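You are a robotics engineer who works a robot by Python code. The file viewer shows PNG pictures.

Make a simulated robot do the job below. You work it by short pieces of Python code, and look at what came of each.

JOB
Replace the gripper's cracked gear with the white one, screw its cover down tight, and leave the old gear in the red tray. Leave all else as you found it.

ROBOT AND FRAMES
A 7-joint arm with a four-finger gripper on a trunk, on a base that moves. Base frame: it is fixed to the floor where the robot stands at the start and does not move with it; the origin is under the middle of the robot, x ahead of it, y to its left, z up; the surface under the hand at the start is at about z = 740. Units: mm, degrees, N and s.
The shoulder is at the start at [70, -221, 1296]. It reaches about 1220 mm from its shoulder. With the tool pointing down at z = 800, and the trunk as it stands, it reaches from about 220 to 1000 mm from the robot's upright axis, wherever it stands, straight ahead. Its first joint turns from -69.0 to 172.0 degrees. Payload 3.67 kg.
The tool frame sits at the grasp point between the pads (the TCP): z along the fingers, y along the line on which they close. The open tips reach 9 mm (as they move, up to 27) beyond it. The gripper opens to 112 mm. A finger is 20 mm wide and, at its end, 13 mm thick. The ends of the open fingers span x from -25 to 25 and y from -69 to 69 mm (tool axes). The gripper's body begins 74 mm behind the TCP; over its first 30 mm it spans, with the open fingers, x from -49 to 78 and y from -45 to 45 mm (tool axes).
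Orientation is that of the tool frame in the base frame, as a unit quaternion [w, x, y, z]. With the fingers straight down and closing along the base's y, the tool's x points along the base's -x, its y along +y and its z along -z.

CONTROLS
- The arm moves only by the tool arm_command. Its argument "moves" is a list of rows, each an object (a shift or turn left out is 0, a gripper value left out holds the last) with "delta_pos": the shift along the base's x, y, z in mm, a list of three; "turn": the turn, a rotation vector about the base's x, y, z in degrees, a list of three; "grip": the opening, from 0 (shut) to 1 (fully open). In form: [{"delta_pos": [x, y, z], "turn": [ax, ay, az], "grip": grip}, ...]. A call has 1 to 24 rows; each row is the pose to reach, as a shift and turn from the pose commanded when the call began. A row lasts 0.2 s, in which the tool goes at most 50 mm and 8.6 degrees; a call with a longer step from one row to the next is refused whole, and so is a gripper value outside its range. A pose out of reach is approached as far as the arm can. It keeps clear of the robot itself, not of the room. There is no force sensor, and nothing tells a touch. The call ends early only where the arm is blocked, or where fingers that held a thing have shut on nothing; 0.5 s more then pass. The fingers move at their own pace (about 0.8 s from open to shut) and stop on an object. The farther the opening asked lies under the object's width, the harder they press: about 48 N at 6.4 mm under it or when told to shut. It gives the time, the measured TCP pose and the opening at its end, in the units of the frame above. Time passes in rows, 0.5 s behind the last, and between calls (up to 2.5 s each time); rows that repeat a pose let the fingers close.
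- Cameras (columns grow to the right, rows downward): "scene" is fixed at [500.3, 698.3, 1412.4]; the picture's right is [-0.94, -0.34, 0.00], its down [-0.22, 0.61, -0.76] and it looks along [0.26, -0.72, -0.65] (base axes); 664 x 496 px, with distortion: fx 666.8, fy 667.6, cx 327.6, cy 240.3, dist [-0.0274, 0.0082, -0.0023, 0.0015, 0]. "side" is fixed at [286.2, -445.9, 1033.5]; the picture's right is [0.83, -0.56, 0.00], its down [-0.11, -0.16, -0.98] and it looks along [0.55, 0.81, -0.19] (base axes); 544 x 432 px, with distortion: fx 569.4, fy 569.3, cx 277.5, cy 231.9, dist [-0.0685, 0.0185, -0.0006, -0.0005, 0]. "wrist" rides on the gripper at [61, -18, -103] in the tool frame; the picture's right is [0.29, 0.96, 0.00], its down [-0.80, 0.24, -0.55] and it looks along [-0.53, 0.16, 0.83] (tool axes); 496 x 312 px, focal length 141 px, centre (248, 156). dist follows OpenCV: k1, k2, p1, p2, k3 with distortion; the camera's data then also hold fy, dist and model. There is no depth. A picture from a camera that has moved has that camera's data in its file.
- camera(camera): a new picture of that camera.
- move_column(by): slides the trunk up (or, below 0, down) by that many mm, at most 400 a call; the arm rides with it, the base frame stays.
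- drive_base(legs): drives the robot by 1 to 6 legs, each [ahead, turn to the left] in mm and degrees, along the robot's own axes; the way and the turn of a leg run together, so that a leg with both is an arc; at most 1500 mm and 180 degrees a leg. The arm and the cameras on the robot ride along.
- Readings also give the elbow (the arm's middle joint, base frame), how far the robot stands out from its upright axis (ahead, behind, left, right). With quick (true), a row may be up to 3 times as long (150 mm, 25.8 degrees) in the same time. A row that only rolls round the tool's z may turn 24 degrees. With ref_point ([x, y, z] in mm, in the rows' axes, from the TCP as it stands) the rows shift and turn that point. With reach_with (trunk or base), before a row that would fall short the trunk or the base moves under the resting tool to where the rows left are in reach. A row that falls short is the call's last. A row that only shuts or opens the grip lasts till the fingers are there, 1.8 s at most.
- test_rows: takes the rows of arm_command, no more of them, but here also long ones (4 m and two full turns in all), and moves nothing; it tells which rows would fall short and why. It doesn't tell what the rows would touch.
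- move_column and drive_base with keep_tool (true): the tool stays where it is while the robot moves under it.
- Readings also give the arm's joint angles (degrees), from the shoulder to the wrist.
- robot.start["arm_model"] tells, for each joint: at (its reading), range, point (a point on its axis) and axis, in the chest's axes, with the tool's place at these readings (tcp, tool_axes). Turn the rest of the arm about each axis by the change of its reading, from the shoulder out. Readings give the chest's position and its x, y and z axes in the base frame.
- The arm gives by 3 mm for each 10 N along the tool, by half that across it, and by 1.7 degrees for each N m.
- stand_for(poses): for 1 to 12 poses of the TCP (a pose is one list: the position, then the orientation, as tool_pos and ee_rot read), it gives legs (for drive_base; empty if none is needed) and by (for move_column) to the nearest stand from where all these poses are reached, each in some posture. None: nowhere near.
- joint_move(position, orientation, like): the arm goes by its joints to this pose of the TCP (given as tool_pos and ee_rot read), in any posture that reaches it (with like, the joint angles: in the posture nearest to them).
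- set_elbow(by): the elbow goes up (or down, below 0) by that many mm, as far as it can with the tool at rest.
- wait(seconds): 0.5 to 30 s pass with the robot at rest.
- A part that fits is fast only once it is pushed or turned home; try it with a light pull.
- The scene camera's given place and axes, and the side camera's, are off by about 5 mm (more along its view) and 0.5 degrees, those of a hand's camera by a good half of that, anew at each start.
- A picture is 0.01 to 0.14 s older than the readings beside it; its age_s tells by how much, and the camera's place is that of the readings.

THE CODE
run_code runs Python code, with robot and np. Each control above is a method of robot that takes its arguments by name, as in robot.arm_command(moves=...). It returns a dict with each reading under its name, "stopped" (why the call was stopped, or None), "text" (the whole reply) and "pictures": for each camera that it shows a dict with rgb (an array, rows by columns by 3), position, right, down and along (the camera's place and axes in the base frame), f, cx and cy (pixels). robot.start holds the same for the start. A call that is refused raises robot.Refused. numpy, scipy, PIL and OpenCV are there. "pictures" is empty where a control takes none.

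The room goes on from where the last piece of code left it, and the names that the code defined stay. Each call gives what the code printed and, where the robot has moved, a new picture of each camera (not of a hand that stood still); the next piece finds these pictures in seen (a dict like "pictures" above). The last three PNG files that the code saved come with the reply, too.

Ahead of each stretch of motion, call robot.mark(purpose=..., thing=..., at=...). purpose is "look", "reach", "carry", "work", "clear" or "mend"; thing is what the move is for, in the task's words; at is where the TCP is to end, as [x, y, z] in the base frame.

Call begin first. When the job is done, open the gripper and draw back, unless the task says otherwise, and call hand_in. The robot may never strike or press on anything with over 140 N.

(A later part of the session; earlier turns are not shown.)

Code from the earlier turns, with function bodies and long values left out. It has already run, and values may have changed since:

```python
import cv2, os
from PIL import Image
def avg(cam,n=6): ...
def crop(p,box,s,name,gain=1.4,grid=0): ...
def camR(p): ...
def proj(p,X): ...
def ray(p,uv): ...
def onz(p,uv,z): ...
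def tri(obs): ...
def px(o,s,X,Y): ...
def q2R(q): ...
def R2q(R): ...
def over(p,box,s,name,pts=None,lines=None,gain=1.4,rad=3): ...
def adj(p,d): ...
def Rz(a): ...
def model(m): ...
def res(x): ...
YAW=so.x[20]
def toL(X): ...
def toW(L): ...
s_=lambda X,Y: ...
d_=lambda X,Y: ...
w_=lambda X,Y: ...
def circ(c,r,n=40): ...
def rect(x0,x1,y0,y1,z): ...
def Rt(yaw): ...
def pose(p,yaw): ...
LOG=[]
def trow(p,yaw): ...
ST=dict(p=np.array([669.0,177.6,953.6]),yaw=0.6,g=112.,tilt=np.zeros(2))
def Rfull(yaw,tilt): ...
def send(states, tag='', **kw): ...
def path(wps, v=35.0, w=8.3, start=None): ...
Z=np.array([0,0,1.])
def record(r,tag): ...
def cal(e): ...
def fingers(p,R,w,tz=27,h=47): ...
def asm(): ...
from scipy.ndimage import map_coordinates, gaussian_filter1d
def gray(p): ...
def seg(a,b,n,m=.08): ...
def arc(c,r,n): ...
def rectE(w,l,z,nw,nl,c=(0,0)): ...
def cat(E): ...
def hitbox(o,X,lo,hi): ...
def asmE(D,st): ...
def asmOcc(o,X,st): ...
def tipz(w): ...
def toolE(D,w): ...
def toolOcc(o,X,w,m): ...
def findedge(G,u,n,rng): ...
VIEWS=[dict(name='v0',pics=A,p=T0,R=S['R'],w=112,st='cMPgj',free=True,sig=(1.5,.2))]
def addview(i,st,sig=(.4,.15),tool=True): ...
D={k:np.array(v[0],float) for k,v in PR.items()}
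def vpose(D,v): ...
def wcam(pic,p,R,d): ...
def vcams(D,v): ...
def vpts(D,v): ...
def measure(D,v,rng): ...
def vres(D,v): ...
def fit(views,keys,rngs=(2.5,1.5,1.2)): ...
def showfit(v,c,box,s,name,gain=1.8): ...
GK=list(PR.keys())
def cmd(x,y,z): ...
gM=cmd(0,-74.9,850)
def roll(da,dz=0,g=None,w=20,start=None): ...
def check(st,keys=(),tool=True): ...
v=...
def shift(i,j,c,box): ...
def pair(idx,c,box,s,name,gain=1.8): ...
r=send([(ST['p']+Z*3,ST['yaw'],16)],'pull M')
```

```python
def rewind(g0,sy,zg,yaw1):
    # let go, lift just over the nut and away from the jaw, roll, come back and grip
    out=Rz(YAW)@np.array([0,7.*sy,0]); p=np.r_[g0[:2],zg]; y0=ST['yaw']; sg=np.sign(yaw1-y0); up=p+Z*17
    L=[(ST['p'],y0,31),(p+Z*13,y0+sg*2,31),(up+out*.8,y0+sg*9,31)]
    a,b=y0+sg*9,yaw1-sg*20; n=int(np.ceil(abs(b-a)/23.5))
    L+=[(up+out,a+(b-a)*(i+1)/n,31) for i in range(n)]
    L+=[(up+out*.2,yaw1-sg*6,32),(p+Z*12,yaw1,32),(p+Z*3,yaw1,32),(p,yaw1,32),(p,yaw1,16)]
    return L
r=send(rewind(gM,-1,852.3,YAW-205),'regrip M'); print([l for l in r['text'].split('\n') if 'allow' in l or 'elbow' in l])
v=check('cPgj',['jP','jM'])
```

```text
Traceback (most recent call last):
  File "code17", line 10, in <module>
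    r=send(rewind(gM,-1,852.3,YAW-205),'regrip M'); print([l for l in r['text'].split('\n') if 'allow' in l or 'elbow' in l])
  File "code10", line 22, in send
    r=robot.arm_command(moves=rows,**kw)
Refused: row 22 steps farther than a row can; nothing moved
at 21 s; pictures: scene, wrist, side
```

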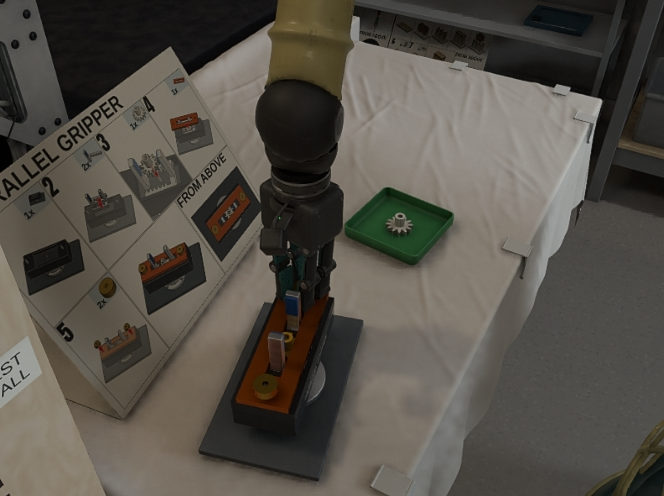

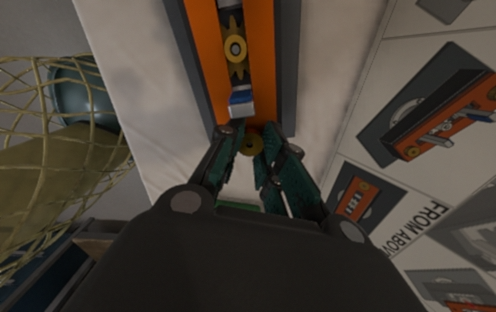

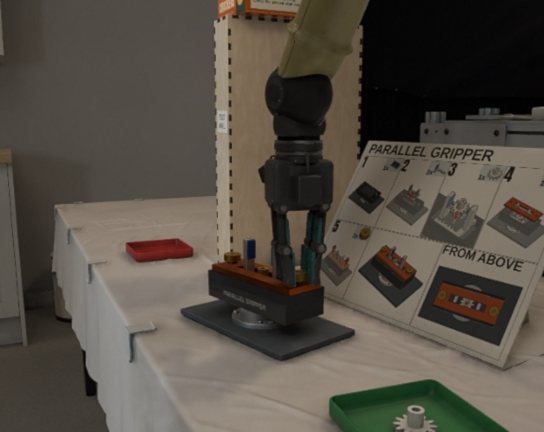

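```python
def rewind(g0,sy,zg,yaw1):
    out=Rz(YAW)@np.array([0,7.*sy,0]); p=np.r_[g0[:2],zg]; y0=ST['yaw']; sg=np.sign(yaw1-y0); up=p+Z*17
    L=[(ST['p'],y0,31),(p+Z*13,y0+sg*2,31),(up+out*.85,y0+sg*9,31)]
    a,b=y0+sg*9,yaw1-sg*11; n=int(np.ceil(abs(b-a)/23.9))
    L+=[(up+out,a+(b-a)*(i+1)/n,31) for i in range(n)]
    L+=[(up+out*.2,yaw1-sg*3,31),(p+Z*14,yaw1,31),(p+Z*4,yaw1,31),(p,yaw1,31),(p,yaw1,16)]
    return L
r=send(rewind(gM,-1,852.3,YAW-205),'regrip M'); print([l for l in r['text'].split('\n') if 'allow' in l or 'elbow' in l])
v=check('cPgj',['jP','jM'])
```

```text
[5] regrip M t=26.1 stop=None cmd=[733.14 158.79 856.3 ] yaw=-198.4 dpos=[-2.24 -0.19  1.3 ] drot=[-0.06  0.36 -0.2 ] w=30.9 j=[120.5, 14.6, -33.1, 116.9, 76.8, -22.0, 153.9] trunk=[-743.0, 97.0]
     by cam: dpos=[ 0.13 -0.74 -0.5 ] drot=[ 0.08  0.27 -0.42]
[6] regrip M t=27.0 stop=None cmd=[733.14 158.79 852.3 ] yaw=-198.4 dpos=[-0.24  0.21  2.8 ] drot=[-0.38 -0.17  0.26] w=22.1 j=[120.5, 15.0, -32.5, 116.8, 77.5, -20.8, 152.7] trunk=[-743.0, 97.0]
     by cam: dpos=[ 0.79 -0.04  0.35] drot=[-0.24 -0.22  0.14]
['elbow: [577.3, 262.6, 1523.3]', "joints allow a turn about the tool's z of: [20.0, -360.0]"]
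tool in L [ -0.13 -74.93 851.75] dev [-0.12 -0.15  0.8   0.28 -0.24 -0.05] cost/n 0.059 {'jP': 33.48, 'jM': 32.93}
at 27 s; pictures: scene, wrist, side
```

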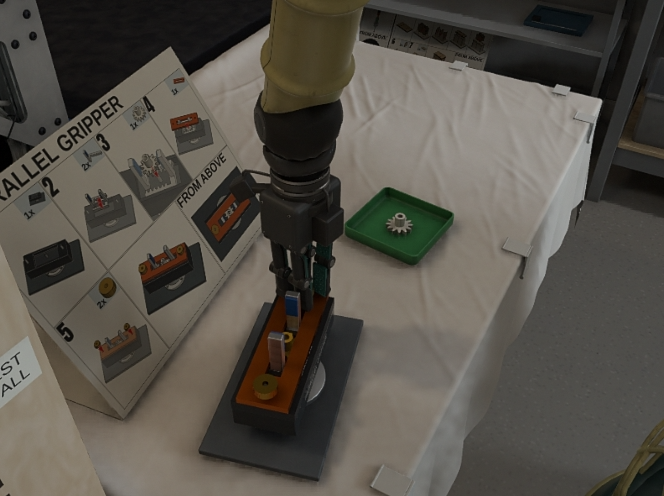

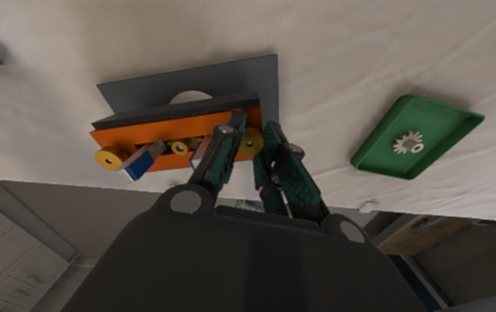

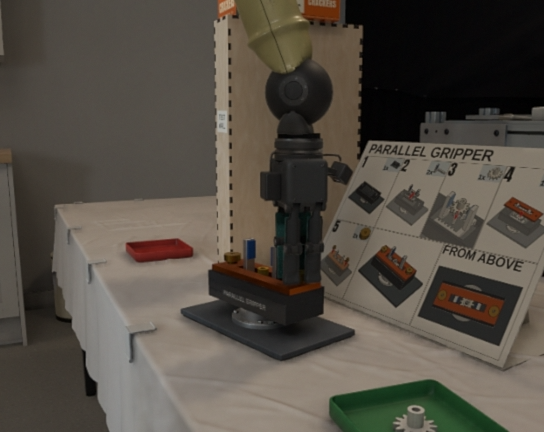

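```python
for i in (1,3,5,6): print(i,'jawM',shift(0,i,'scene',(285,295,299,317)),'jawP',shift(0,i,'scene',(266,330,286,365)),'jawP side',shift(0,i,'side',(242,236,258,262)))
r=send(roll(180,3.5,w=22),'unscrew M'); v=check('cPgj',['jP','jM'])
pair([6,-1],'wrist',(225,115,280,170),8,'b.png')
```

```text
1 jawM (array([-0.06, -0.07], dtype=float32), 0.991) jawP (array([-0.01,  0.01], dtype=float32), 0.995) jawP side (array([0.02, 0.04], dtype=float32), 0.999)
3 jawM (array([-0.02,  0.01], dtype=float32), 0.991) jawP (array([-0.08,  0.1 ], dtype=float32), 0.985) jawP side (array([-0.17, -0.11], dtype=float32), 0.989)
5 jawM (array([-0.42,  0.46], dtype=float32), 0.976) jawP (array([-0.02, -0.02], dtype=float32), 0.993) jawP side (array([-0.01,  0.02], dtype=float32), 0.999)
6 jawM (array([-0.39,  0.47], dtype=float32), 0.974) jawP (array([-0.03, -0.01], dtype=float32), 0.994) jawP side (array([-0.02,  0.05], dtype=float32), 0.999)
[7] unscrew M t=29.2 stop=None cmd=[733.14 158.79 855.8 ] yaw=-18.4 dpos=[-0.14  0.01 -0.2 ] drot=[ 0.19 -0.26  0.26] w=22.1 j=[129.9, 31.0, -23.6, 117.1, 2.3, -5.9, 38.3] trunk=[-743.0, 97.0]
     by cam: dpos=[-1.28 -1.32 -1.44] drot=[ 0.11 -0.33  0.18]
tool in L [ -0.31 -75.03 852.24] dev [-0.29 -0.27 -2.21 -0.19  0.21 -0.21] cost/n 0.075 {'jP': 33.81, 'jM': 32.95}
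at 29 s; pictures: scene, wrist, side, b.png
```

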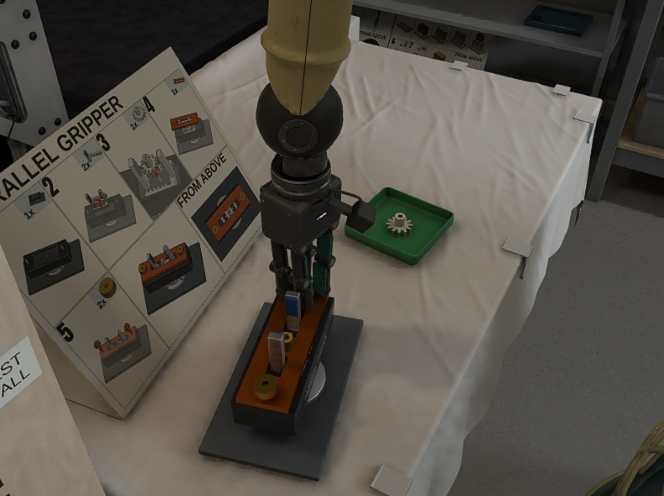

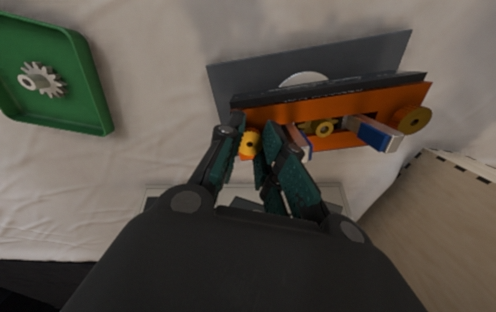

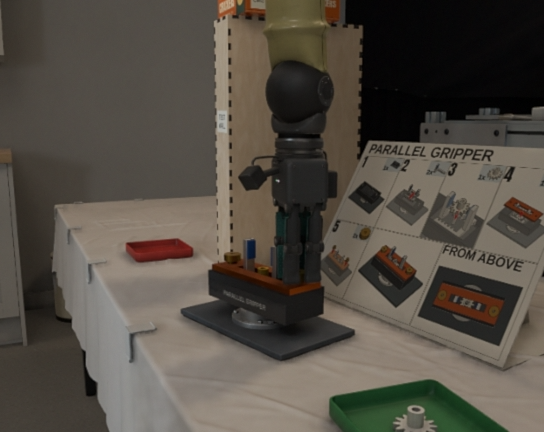

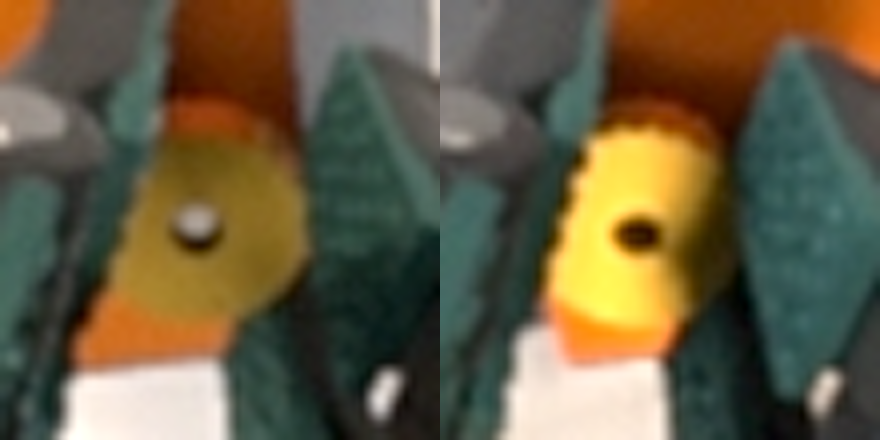

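```python
r=send(roll(205,1.2,w=22),'unscrew M'); v=check('cPgj',['jP','jM']); print([l for l in r['text'].split('\n') if 'allow' in l])
pair([6,-1],'wrist',(225,115,280,170),8,'b.png');pair([1,6,-1],'side',(270,245,330,305),7,'a.png')
```

```text
[8] unscrew M t=31.8 stop=None cmd=[733.14 158.79 857.  ] yaw=186.6 dpos=[ 0.36 -0.49 -1.3 ] drot=[-0.34 -0.02  0.1 ] w=22.1 j=[139.3, 52.0, -14.2, 116.8, -81.4, -25.5, -94.4] trunk=[-743.0, 97.0]
     by cam: dpos=[-1.25  0.22 -2.52] drot=[-0.2  -0.1  -0.11]
tool in L [  0.36 -74.97 853.54] dev [ 0.37 -0.14 -2.12  0.01 -0.11 -0.05] cost/n 0.067 {'jP': 33.7, 'jM': 32.93}
["joints allow a turn about the tool's z of: [360.0, -80.0]"]
at 32 s; pictures: scene, wrist, side, b.png, a.png
```

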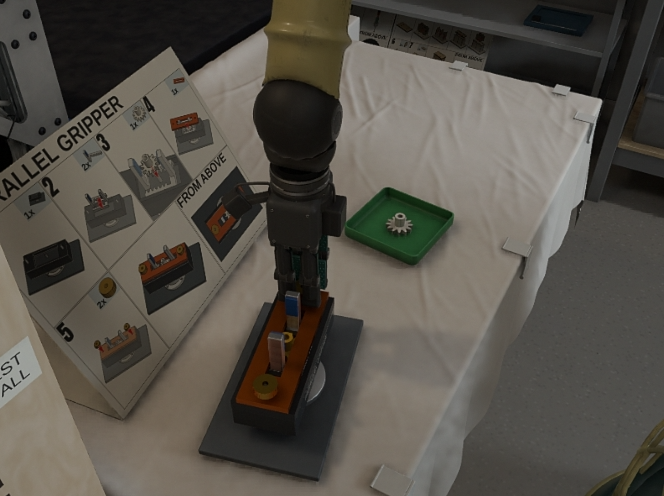

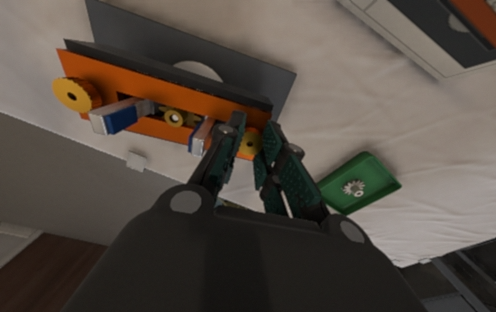

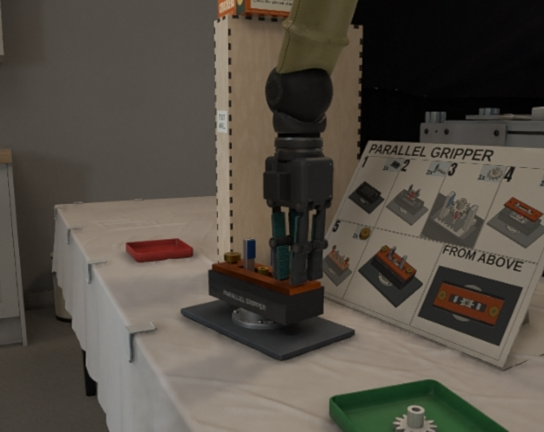

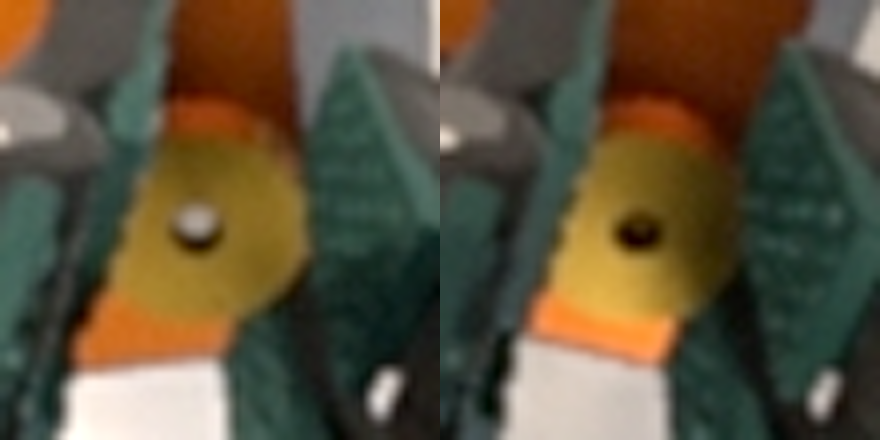

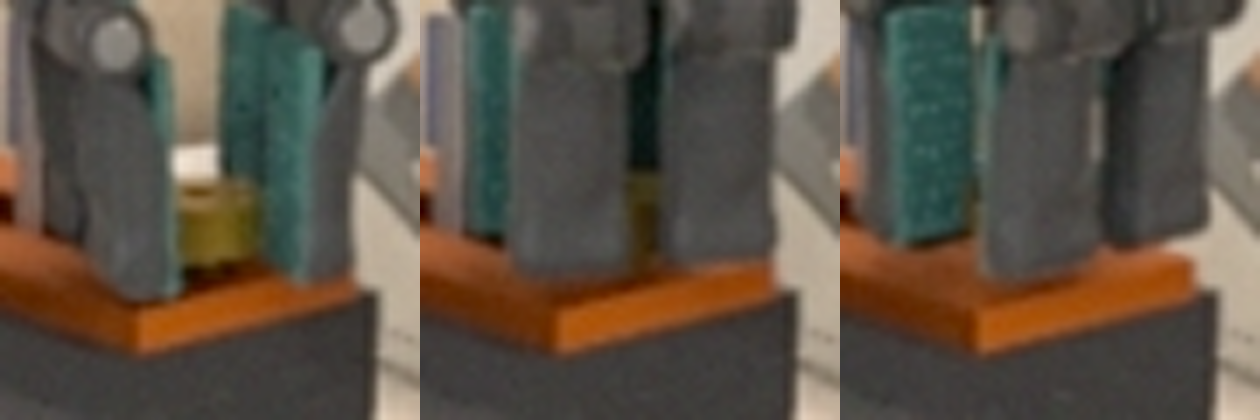

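```python
print('jawM',shift(0,4,'scene',(285,295,299,317)))
r=send(roll(68,0.8,w=22),'unscrew M'); v=check('cPgj',['jP','jM']); print([l for l in r['text'].split('\n') if 'allow' in l])
pair([1,3,-1],'wrist',(225,115,280,170),8,'b.png');pair([1,3,-1],'side',(270,245,330,305),7,'a.png')
```

```text
jawM (array([-0.03, -0.03], dtype=float32), 0.991)
[9] unscrew M t=33.1 stop=None cmd=[733.14 158.79 857.8 ] yaw=254.6 dpos=[ 0.26 -0.49 -1.8 ] drot=[-0.27 -0.21  0.08] w=22.1 j=[141.5, 57.1, -12.2, 117.0, -86.2, -31.1, -160.6] trunk=[-743.0, 97.0]
     by cam: dpos=[-0.8  -0.62 -3.62] drot=[-0.25 -0.18  0.01]
tool in L [  0.14 -74.49 855.03] dev [ 0.09  0.31 -1.43 -0.21  0.09 -0.07] cost/n 0.068 {'jP': 33.44, 'jM': 33.18}
["joints allow a turn about the tool's z of: [360.0, -10.0]"]
at 33 s; pictures: scene, wrist, side, b.png, a.png
```

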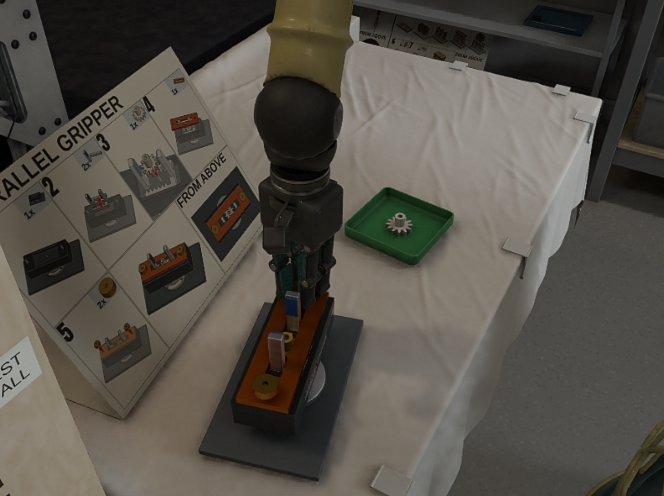

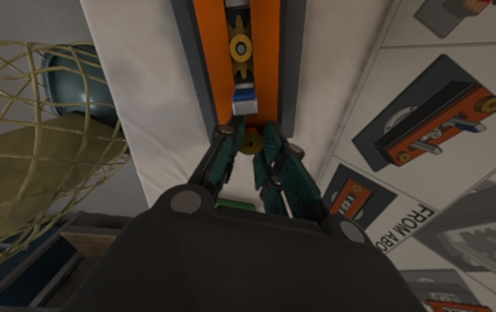

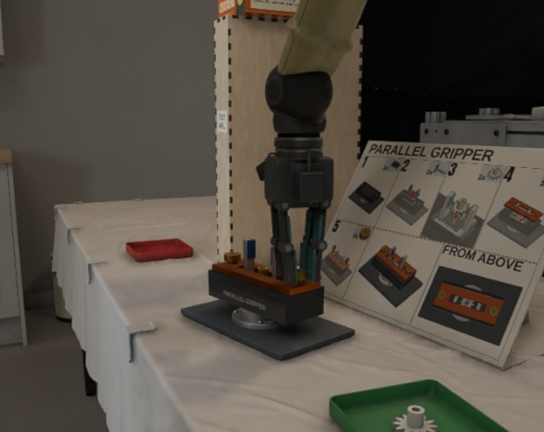

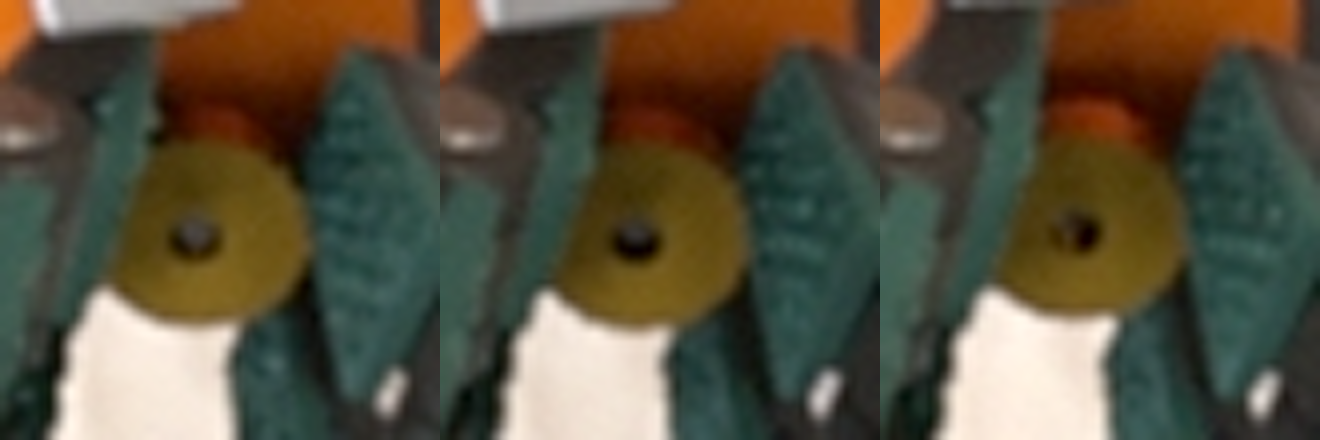

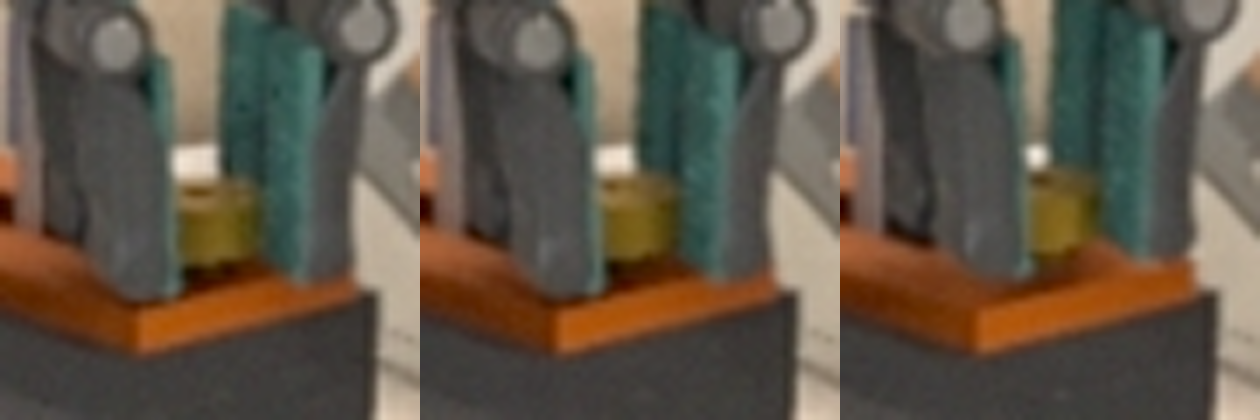

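```python
for i,j in((1,3),(3,9),(1,9)): print(i,j,'hand',shift(i,j,'side',(275,165,335,215)),'nut',shift(i,j,'side',(296,266,306,286)))
print(proj(vcams(D,v)['side'],[gM+Z*90,gM+Z*100]))
for e in LOG: print(e['tag'],e['cp'][2],e['pos'][2],e['pw'][2].round(2))
for v in VIEWS: print(v['name'],toL(vpose(D,v)[0]))
showfit(v,'side',(240,200,350,320),8,'a.png'); showfit(v,'wrist',(170,0,330,210),5,'c.png')
```

```text
1 3 hand (array([-0.29, -0.27], dtype=float32), 0.975) nut (array([-0.29, -0.45], dtype=float32), 0.975)
3 9 hand (array([ 0.28, -2.87], dtype=float32), 0.97) nut (array([-0.14, -0.56], dtype=float32), 0.885)
1 9 hand (array([ 0.06, -3.15], dtype=float32), 0.941) nut (array([-0.31, -1.02], dtype=float32), 0.795)
[[297.03 194.03]
 [297.11 186.54]]
hover M 874.0 875.1 874.06
grasp M 851.0 850.6 850.87
unscrew M 851.5 850.5 851.08
unscrew M 852.8 851.1 851.6
pull M 855.8 851.1 851.61
regrip M 856.3 857.6 855.8
regrip M 852.3 855.1 852.65
unscrew M 855.8 855.6 854.36
unscrew M 857.0 855.7 854.48
unscrew M 857.8 856.0 854.18
v0 [-61.22 -55.67 951.15]
L0 [  0.22 -78.17 873.16]
L1 [  0.04 -74.52 849.78]
L2 [ -0.24 -75.   848.71]
L3 [ -0.1  -74.61 850.81]
L6 [ -0.13 -74.93 851.75]
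L7 [ -0.31 -75.03 852.24]
L8 [  0.36 -74.97 853.54]
L9 [  0.14 -74.49 855.03]
at 33 s; pictures: a.png, c.png
```

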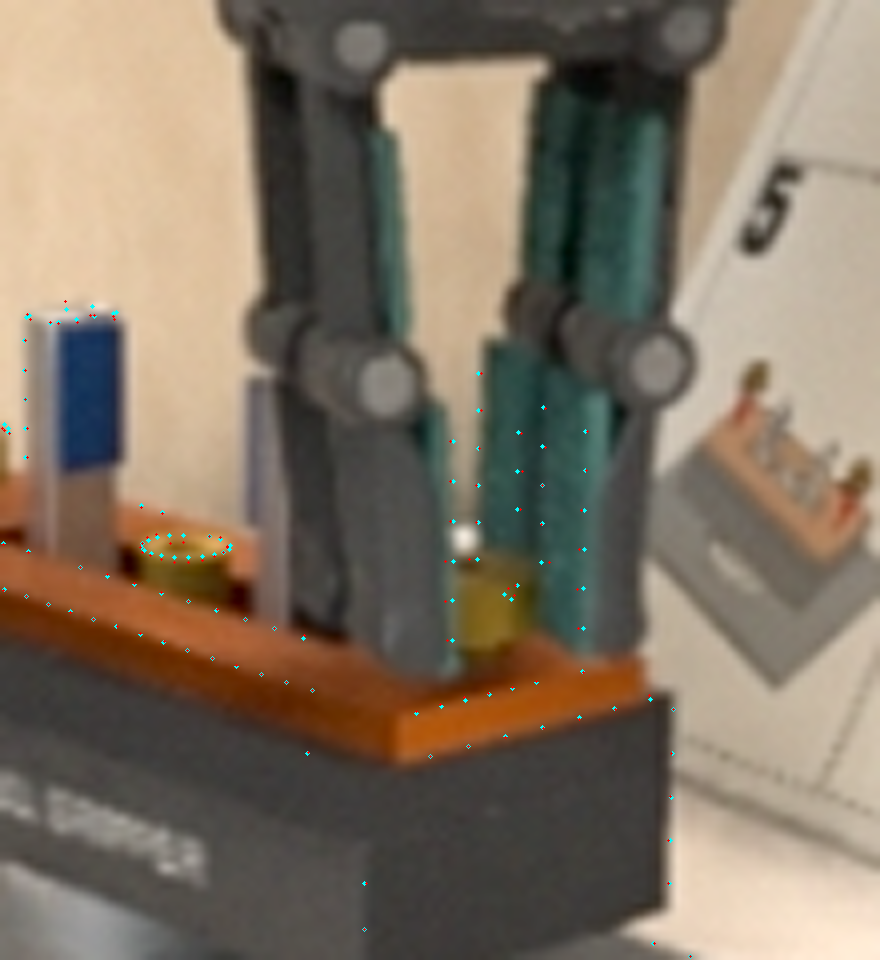

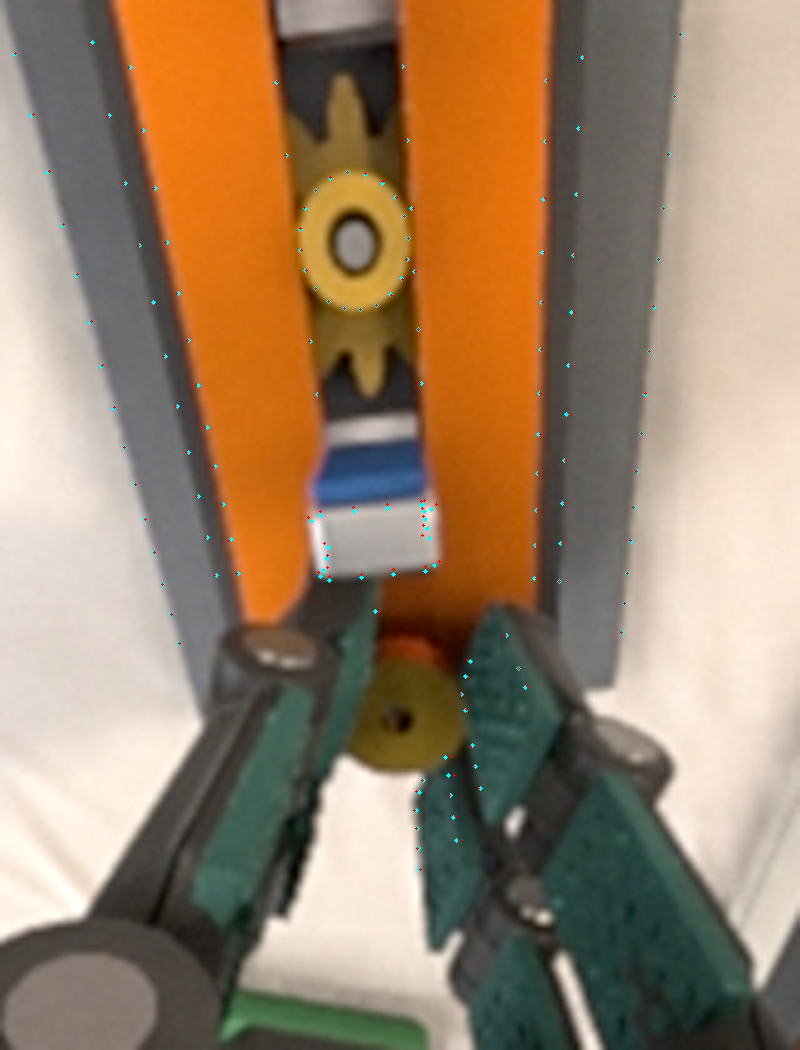

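```python
r=send([(ST['p']+Z*1.5,ST['yaw'],16),(ST['p']+Z*3,ST['yaw'],16)],'pull M')
print('hand',shift(-2,-1,'side',(275,165,335,215)),'stand',shift(-2,-1,'side',(280,295,360,365)))
pair([1,-2,-1],'side',(275,255,325,305),8,'a.png'); pair([1,-2,-1],'wrist',(225,115,280,170),8,'b.png')
```

```text
[10] pull M t=33.6 stop=None cmd=[733.14 158.79 860.8 ] yaw=254.6 dpos=[ 0.26 -0.49 -4.8 ] drot=[-0.36 -0.28  0.08] w=22.1 j=[141.5, 57.0, -12.2, 117.1, -86.2, -31.1, -160.4] trunk=[-743.0, 97.0]
     by cam: dpos=[-0.82 -0.62 -6.56] drot=[-0.3  -0.16 -0.07]
hand (array([-0.05, -0.03], dtype=float32), 0.998) stand (array([-0.,  0.], dtype=float32), 1.0)
at 34 s; pictures: scene, wrist, side, a.png, b.png
```

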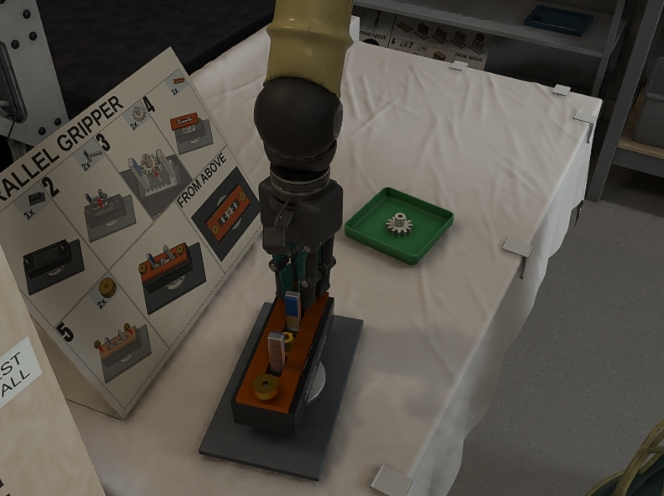

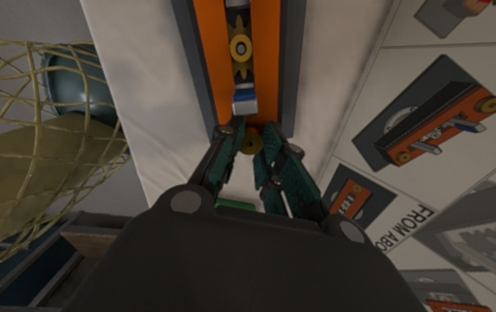

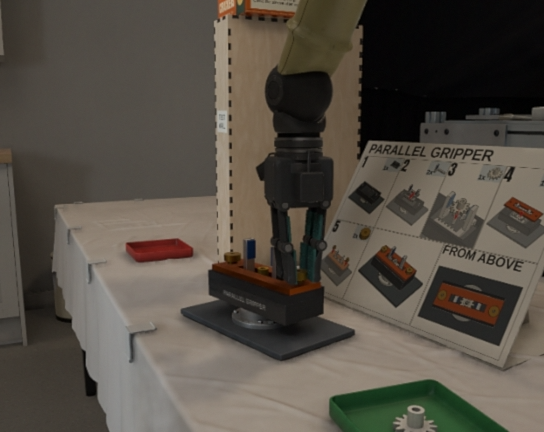

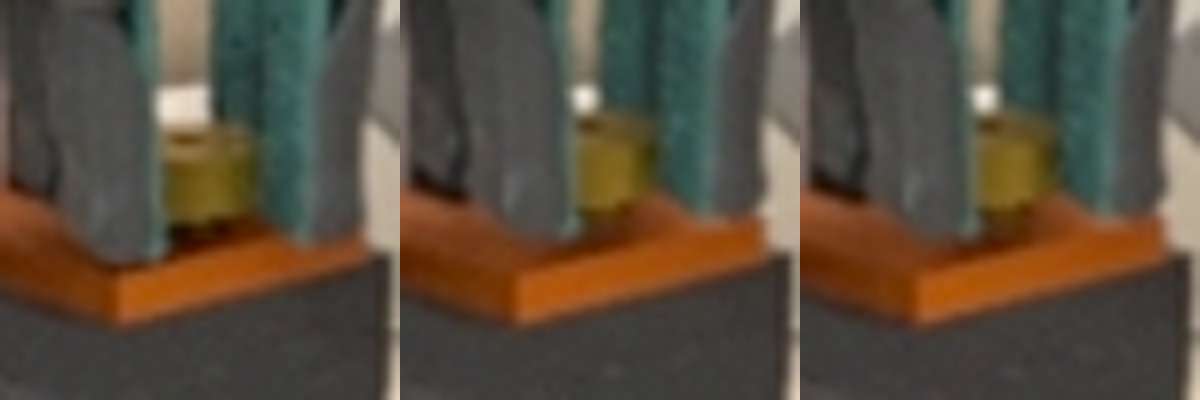

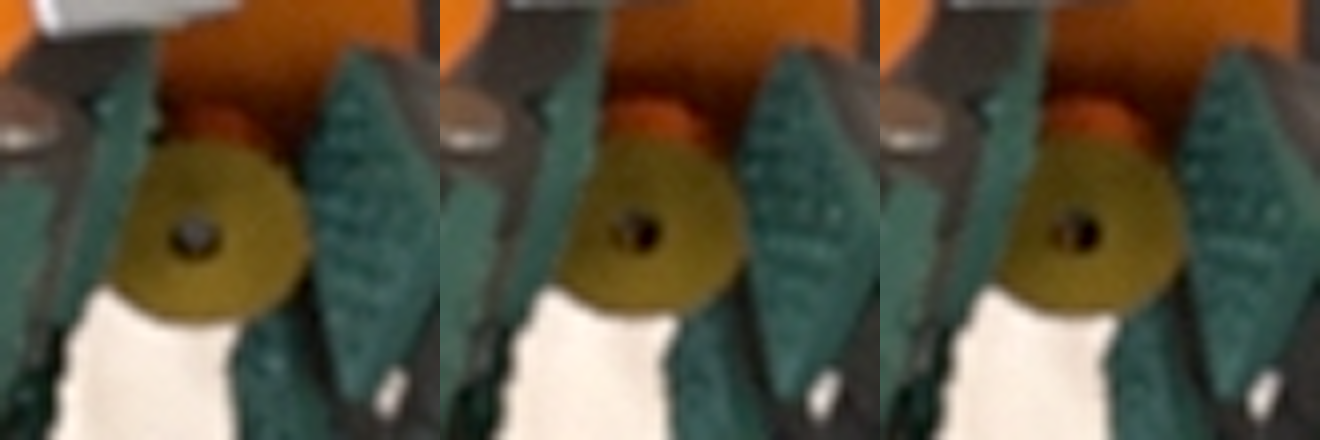

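```python
def rewind(g0,zg,yaw1,go=32):
    p=np.r_[g0[:2],zg]; y0=ST['yaw']; sg=np.sign(yaw1-y0); up=np.r_[g0[:2],898.]
    L=[(ST['p'],y0,go),(up-Z*14,y0,go),(up,y0+sg*5,go)]
    a,b=y0+sg*5,yaw1-sg*3; n=int(np.ceil(abs(b-a)/23.9))
    L+=[(up,a+(b-a)*(i+1)/n,go) for i in range(n)]
    L+=[(up-Z*6,yaw1,go),(p+Z*16,yaw1,go),(p+Z*4,yaw1,go),(p,yaw1,go),(p,yaw1,16)]
    return L
r=send(rewind(gM,852.5,YAW-205),'regrip M'); v=check('cPgj',['jP','jM'])
r=send(roll(295,4.0,w=23),'unscrew M'); v=check('cPgj',['jP','jM'])
pair([1,-2,-1],'side',(275,255,325,305),8,'a.png'); pair([1,-2,-1],'wrist',(225,115,280,170),8,'b.png')
```

```text
[11] regrip M t=39.1 stop=None cmd=[733.14 158.79 868.5 ] yaw=-198.4 dpos=[-1.94  2.21  0.5 ] drot=[-0.32  0.17  0.03] w=32.1 j=[117.7, 8.3, -37.6, 117.5, 81.9, -29.4, 152.2] trunk=[-743.0, 97.0]
     by cam: dpos=[-1.17  2.17 -1.17] drot=[-0.12  0.21 -0.22]
[12] regrip M t=40.8 stop=None cmd=[733.14 158.79 852.5 ] yaw=-198.4 dpos=[-0.74  0.91  1.2 ] drot=[-0.36 -0.06  0.03] w=21.9 j=[116.5, 9.5, -36.3, 116.7, 83.6, -28.0, 150.5] trunk=[-743.0, 97.0]
     by cam: dpos=[0.13 0.6  0.31] drot=[-0.23 -0.07 -0.16]
tool in L [ -0.38 -74.85 850.62] dev [-0.38 -0.1  -0.54  0.2  -0.17 -0.01] cost/n 0.061 {'jP': 33.44, 'jM': 31.28}
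[13] unscrew M t=44.2 stop=None cmd=[733.14 158.79 856.5 ] yaw=96.6 dpos=[ 0.06  0.21 -2.  ] drot=[-0.26  0.23  0.25] w=21.5 j=[131.0, 33.6, -22.1, 116.8, -25.9, -7.2, -49.8] trunk=[-743.0, 97.0]
     by cam: dpos=[ 1.29  1.03 -2.89] drot=[-0.09 -0.01 -0.06]
tool in L [  0.21 -74.4  854.68] dev [ 0.16  0.41 -0.48  0.11  0.04 -0.02] cost/n 0.059 {'jP': 33.46, 'jM': 31.29}
at 44 s; pictures: scene, wrist, side, a.png, b.png
```

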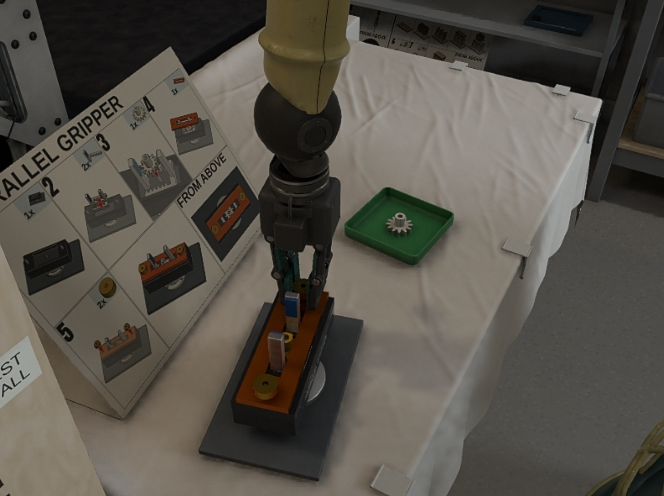

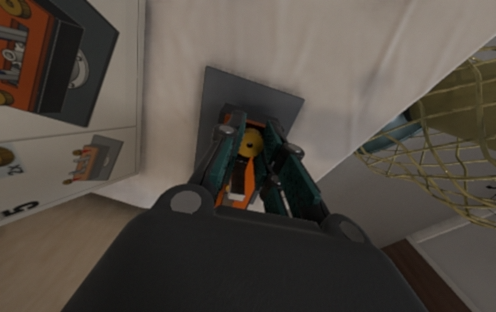

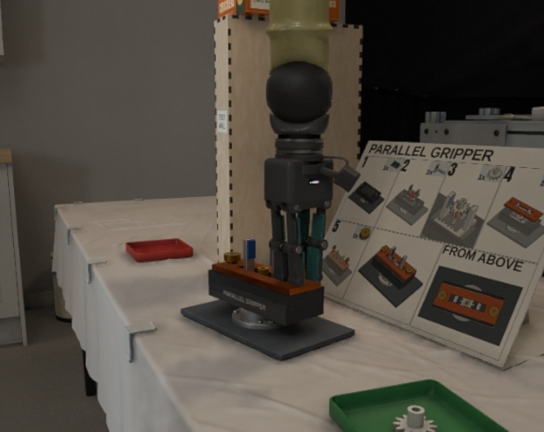

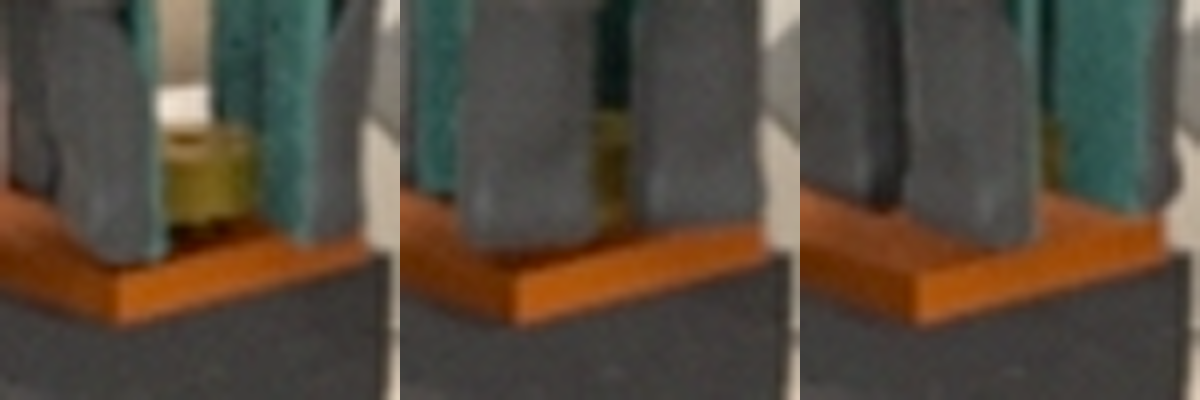

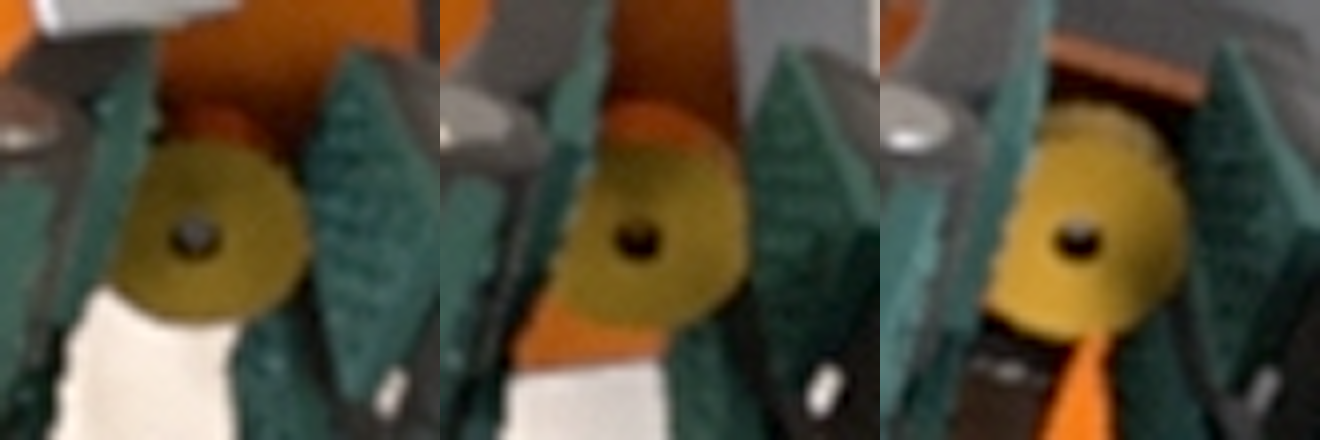

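```python
r=send(roll(158,3.0,w=23),'unscrew M'); v=check('cPgj',['jP','jM'])
print('hand',shift(9,-1,'side',(275,165,335,215)))
for i in (10,11,12,13,14): print(i,'jawM',shift(0,i,'scene',(285,295,299,317)))
pair([1,9,-1],'side',(275,255,325,305),8,'a.png'); pair([1,9,-1],'wrist',(215,10,280,170),6,'b.png')
```

```text
[14] unscrew M t=46.4 stop=None cmd=[733.14 158.79 859.5 ] yaw=254.6 dpos=[-0.14  0.41 -4.9 ] drot=[-0.25 -0.05  0.49] w=21.5 j=[139.3, 51.9, -14.1, 117.0, -81.9, -25.4, -162.3] trunk=[-743.0, 97.0]
     by cam: dpos=[-0.21 -0.74 -5.94] drot=[-0.32  0.01  0.39]
tool in L [ -0.03 -74.91 854.86] dev [-0.03 -0.13 -3.29 -0.35  0.01 -0.11] cost/n 0.097 {'jP': 33.42, 'jM': 31.92}
hand (array([0.25, 0.72], dtype=float32), 0.993)
10 jawM (array([-0.41,  0.5 ], dtype=float32), 0.972)
11 jawM (array([-0.54,  0.98], dtype=float32), 0.977)
12 jawM (array([-0.63,  1.51], dtype=float32), 0.959)
13 jawM (array([-0.55,  1.47], dtype=float32), 0.954)
14 jawM (array([-0.56,  1.47], dtype=float32), 0.956)
at 46 s; pictures: scene, wrist, side, a.png, b.png
```

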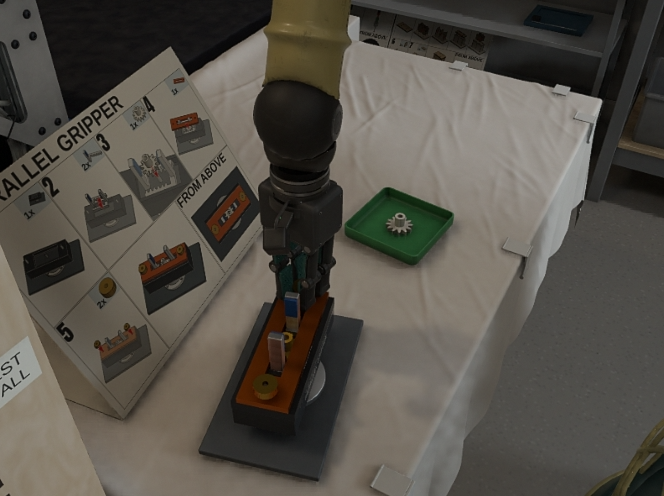

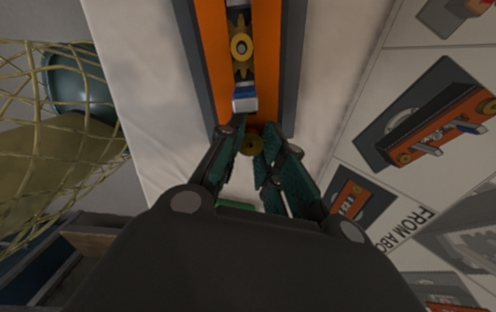

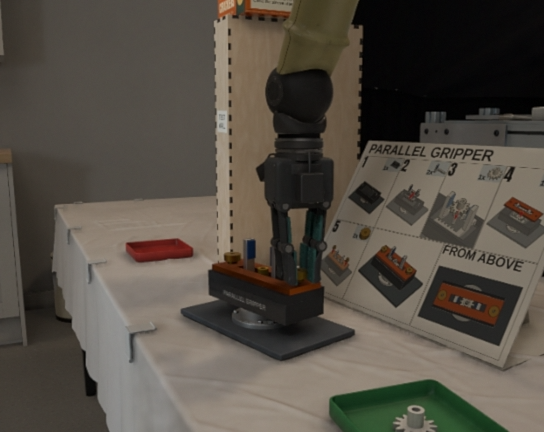

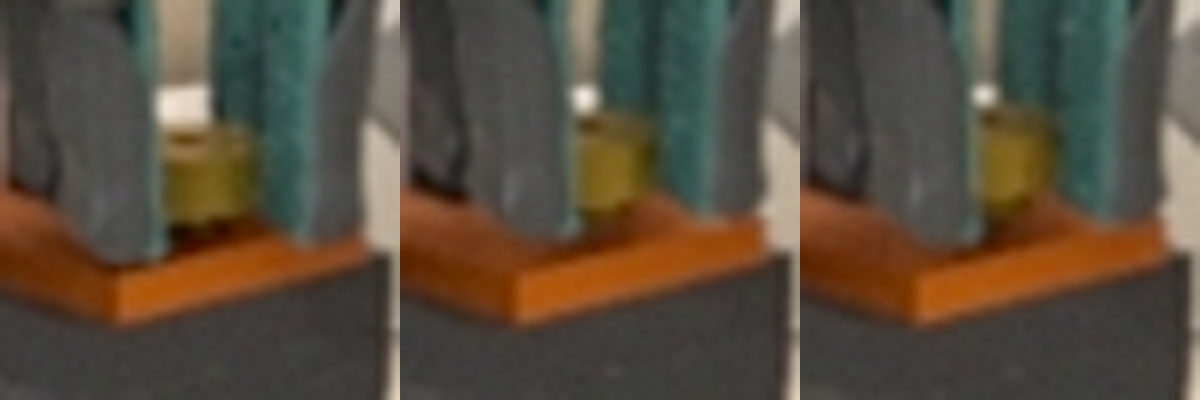

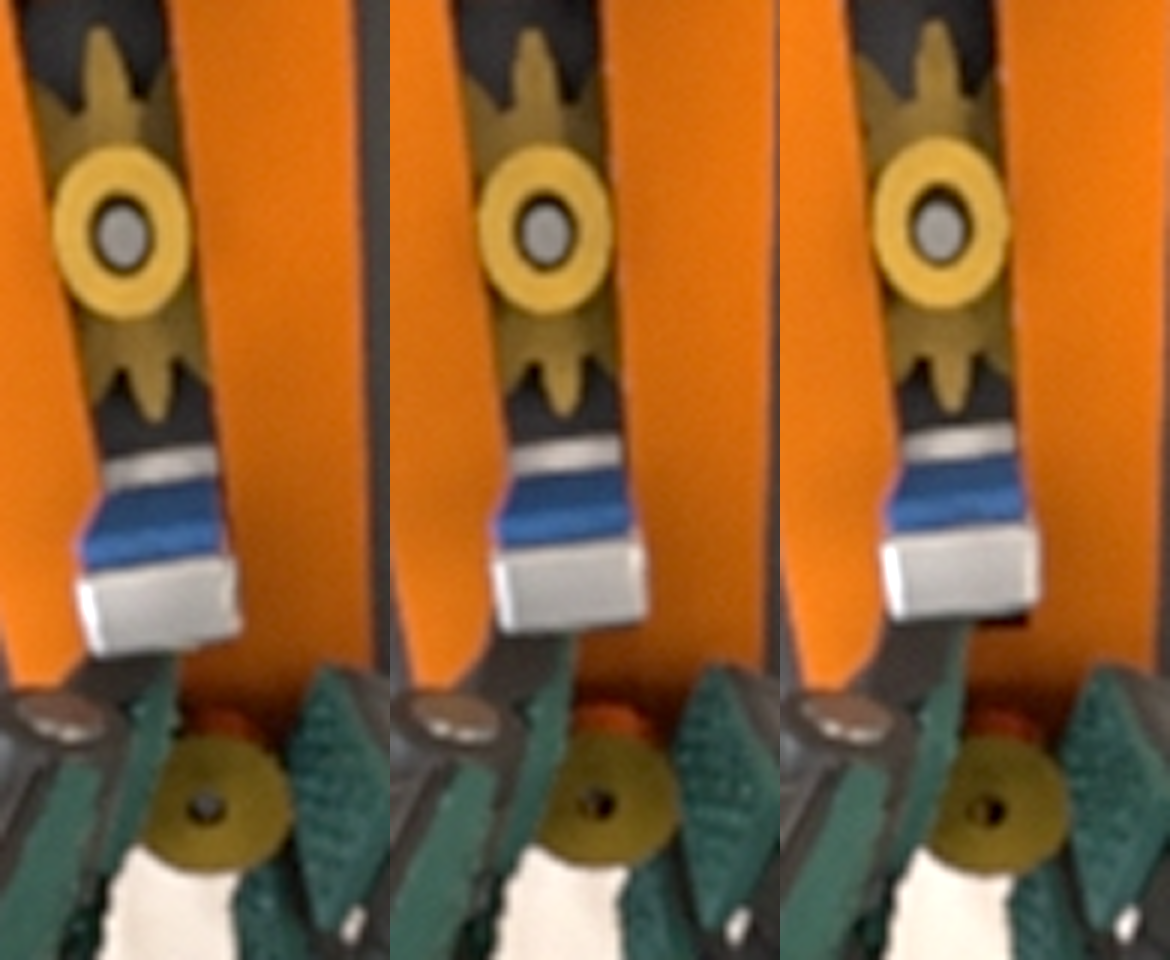

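```python
def rewind(g0,sy,zg,yaw1,go=30.5,gg=16):
    out=Rz(YAW)@np.array([0,9.*sy,0]); p=np.r_[g0[:2],zg]; y0=ST['yaw']; sg=np.sign(yaw1-y0); up=p+Z*18
    L=[(ST['p'],y0,go),(p+Z*15,y0,go),(up+out*.87,y0+sg*8,go)]
    a,b=y0+sg*8,yaw1-sg*8; n=int(np.ceil(abs(b-a)/23.9))
    L+=[(up+out,a+(b-a)*(i+1)/n,go) for i in range(n)]
    L+=[(up+out*.05,yaw1,go),(p+Z*6,yaw1,go),(p,yaw1,go)]
    return L,[(p,yaw1,gg)]
def nutz(i,sy):
    # height of the nut in the hand from the hole in the wrist picture is not reliable; use the side picture's yellow pixels
    q=adj(LOG[i]['pics']['side'],D['side']); zs=np.arange(815,860,.25); u=proj(q,[toW((0,74.8*sy,z)) for z in zs]); im=q['rgb'].astype(float)
    ch=[map_coordinates(im[...,k],[u[:,1],u[:,0]],order=1) for k in range(3)]; y=(ch[1]>1.6*ch[2])&(ch[0]<1.6*ch[1])&(ch[0]>ch[1])
    return (zs[y].min(),zs[y].max()) if y.any() else None
a,b_=rewind(gM,-1,853.8,YAW-188); r=send(a,'rewind M')
pair([0,-1],'side',(275,255,325,305),8,'c.png')
r=send(b_+roll(440,6.0,w=23,start=b_[0]),'unscrew M'); v=check('cPgj',['jP','jM']); print([l for l in r['text'].split('\n') if 'allow' in l])
print('hand',shift(9,-1,'side',(275,165,335,215)),'jawM',shift(0,-1,'scene',(285,295,299,317)))
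print([(i,nutz(i,-1)) for i in(0,1,3,9,14,-1)])
pair([1,14,-1],'side',(275,255,325,305),8,'a.png'); pair([1,14,-1],'wrist',(225,115,280,170),8,'b.png')
```

```text
[15] rewind M t=52.0 stop=None cmd=[733.14 158.79 853.8 ] yaw=-181.4 dpos=[-0.44  0.91  1.8 ] drot=[-0.11  0.12  0.07] w=30.6 j=[116.5, 9.1, -36.7, 116.7, 83.4, -28.7, 133.8] trunk=[-743.0, 97.0]
     by cam: dpos=[-0.09  0.66  1.03] drot=[0.01 0.12 0.01]
[16] unscrew M t=57.1 stop=None cmd=[733.14 158.79 859.8 ] yaw=258.6 dpos=[-1.44  0.61  1.6 ] drot=[-0.1  -0.23  0.  ] w=22.3 j=[139.6, 50.1, -15.4, 117.3, -79.5, -23.5, -167.3] trunk=[-743.0, 97.0]
     by cam: dpos=[-2.28  0.03  0.51] drot=[-0.01 -0.02 -0.11]
tool in L [ -0.24 -74.34 858.24] dev [-0.31  0.42 -0.22  0.02 -0.1   0.07] cost/n 0.074 {'jP': 33.44, 'jM': 31.58}
["joints allow a turn about the tool's z of: [360.0, 0.0]"]
hand (array([ 0.26, -3.62], dtype=float32), 0.934) jawM (array([-0.58,  1.47], dtype=float32), 0.955)
[(0, (np.float64(820.0), np.float64(835.75))), (1, (np.float64(819.5), np.float64(835.75))), (3, (np.float64(820.5), np.float64(837.0))), (9, (np.float64(817.75), np.float64(837.75))), (14, (np.float64(817.0), np.float64(839.0))), (-1, (np.float64(828.0), np.float64(841.5)))]
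at 57 s; pictures: scene, wrist, side, c.png, a.png, b.png
```

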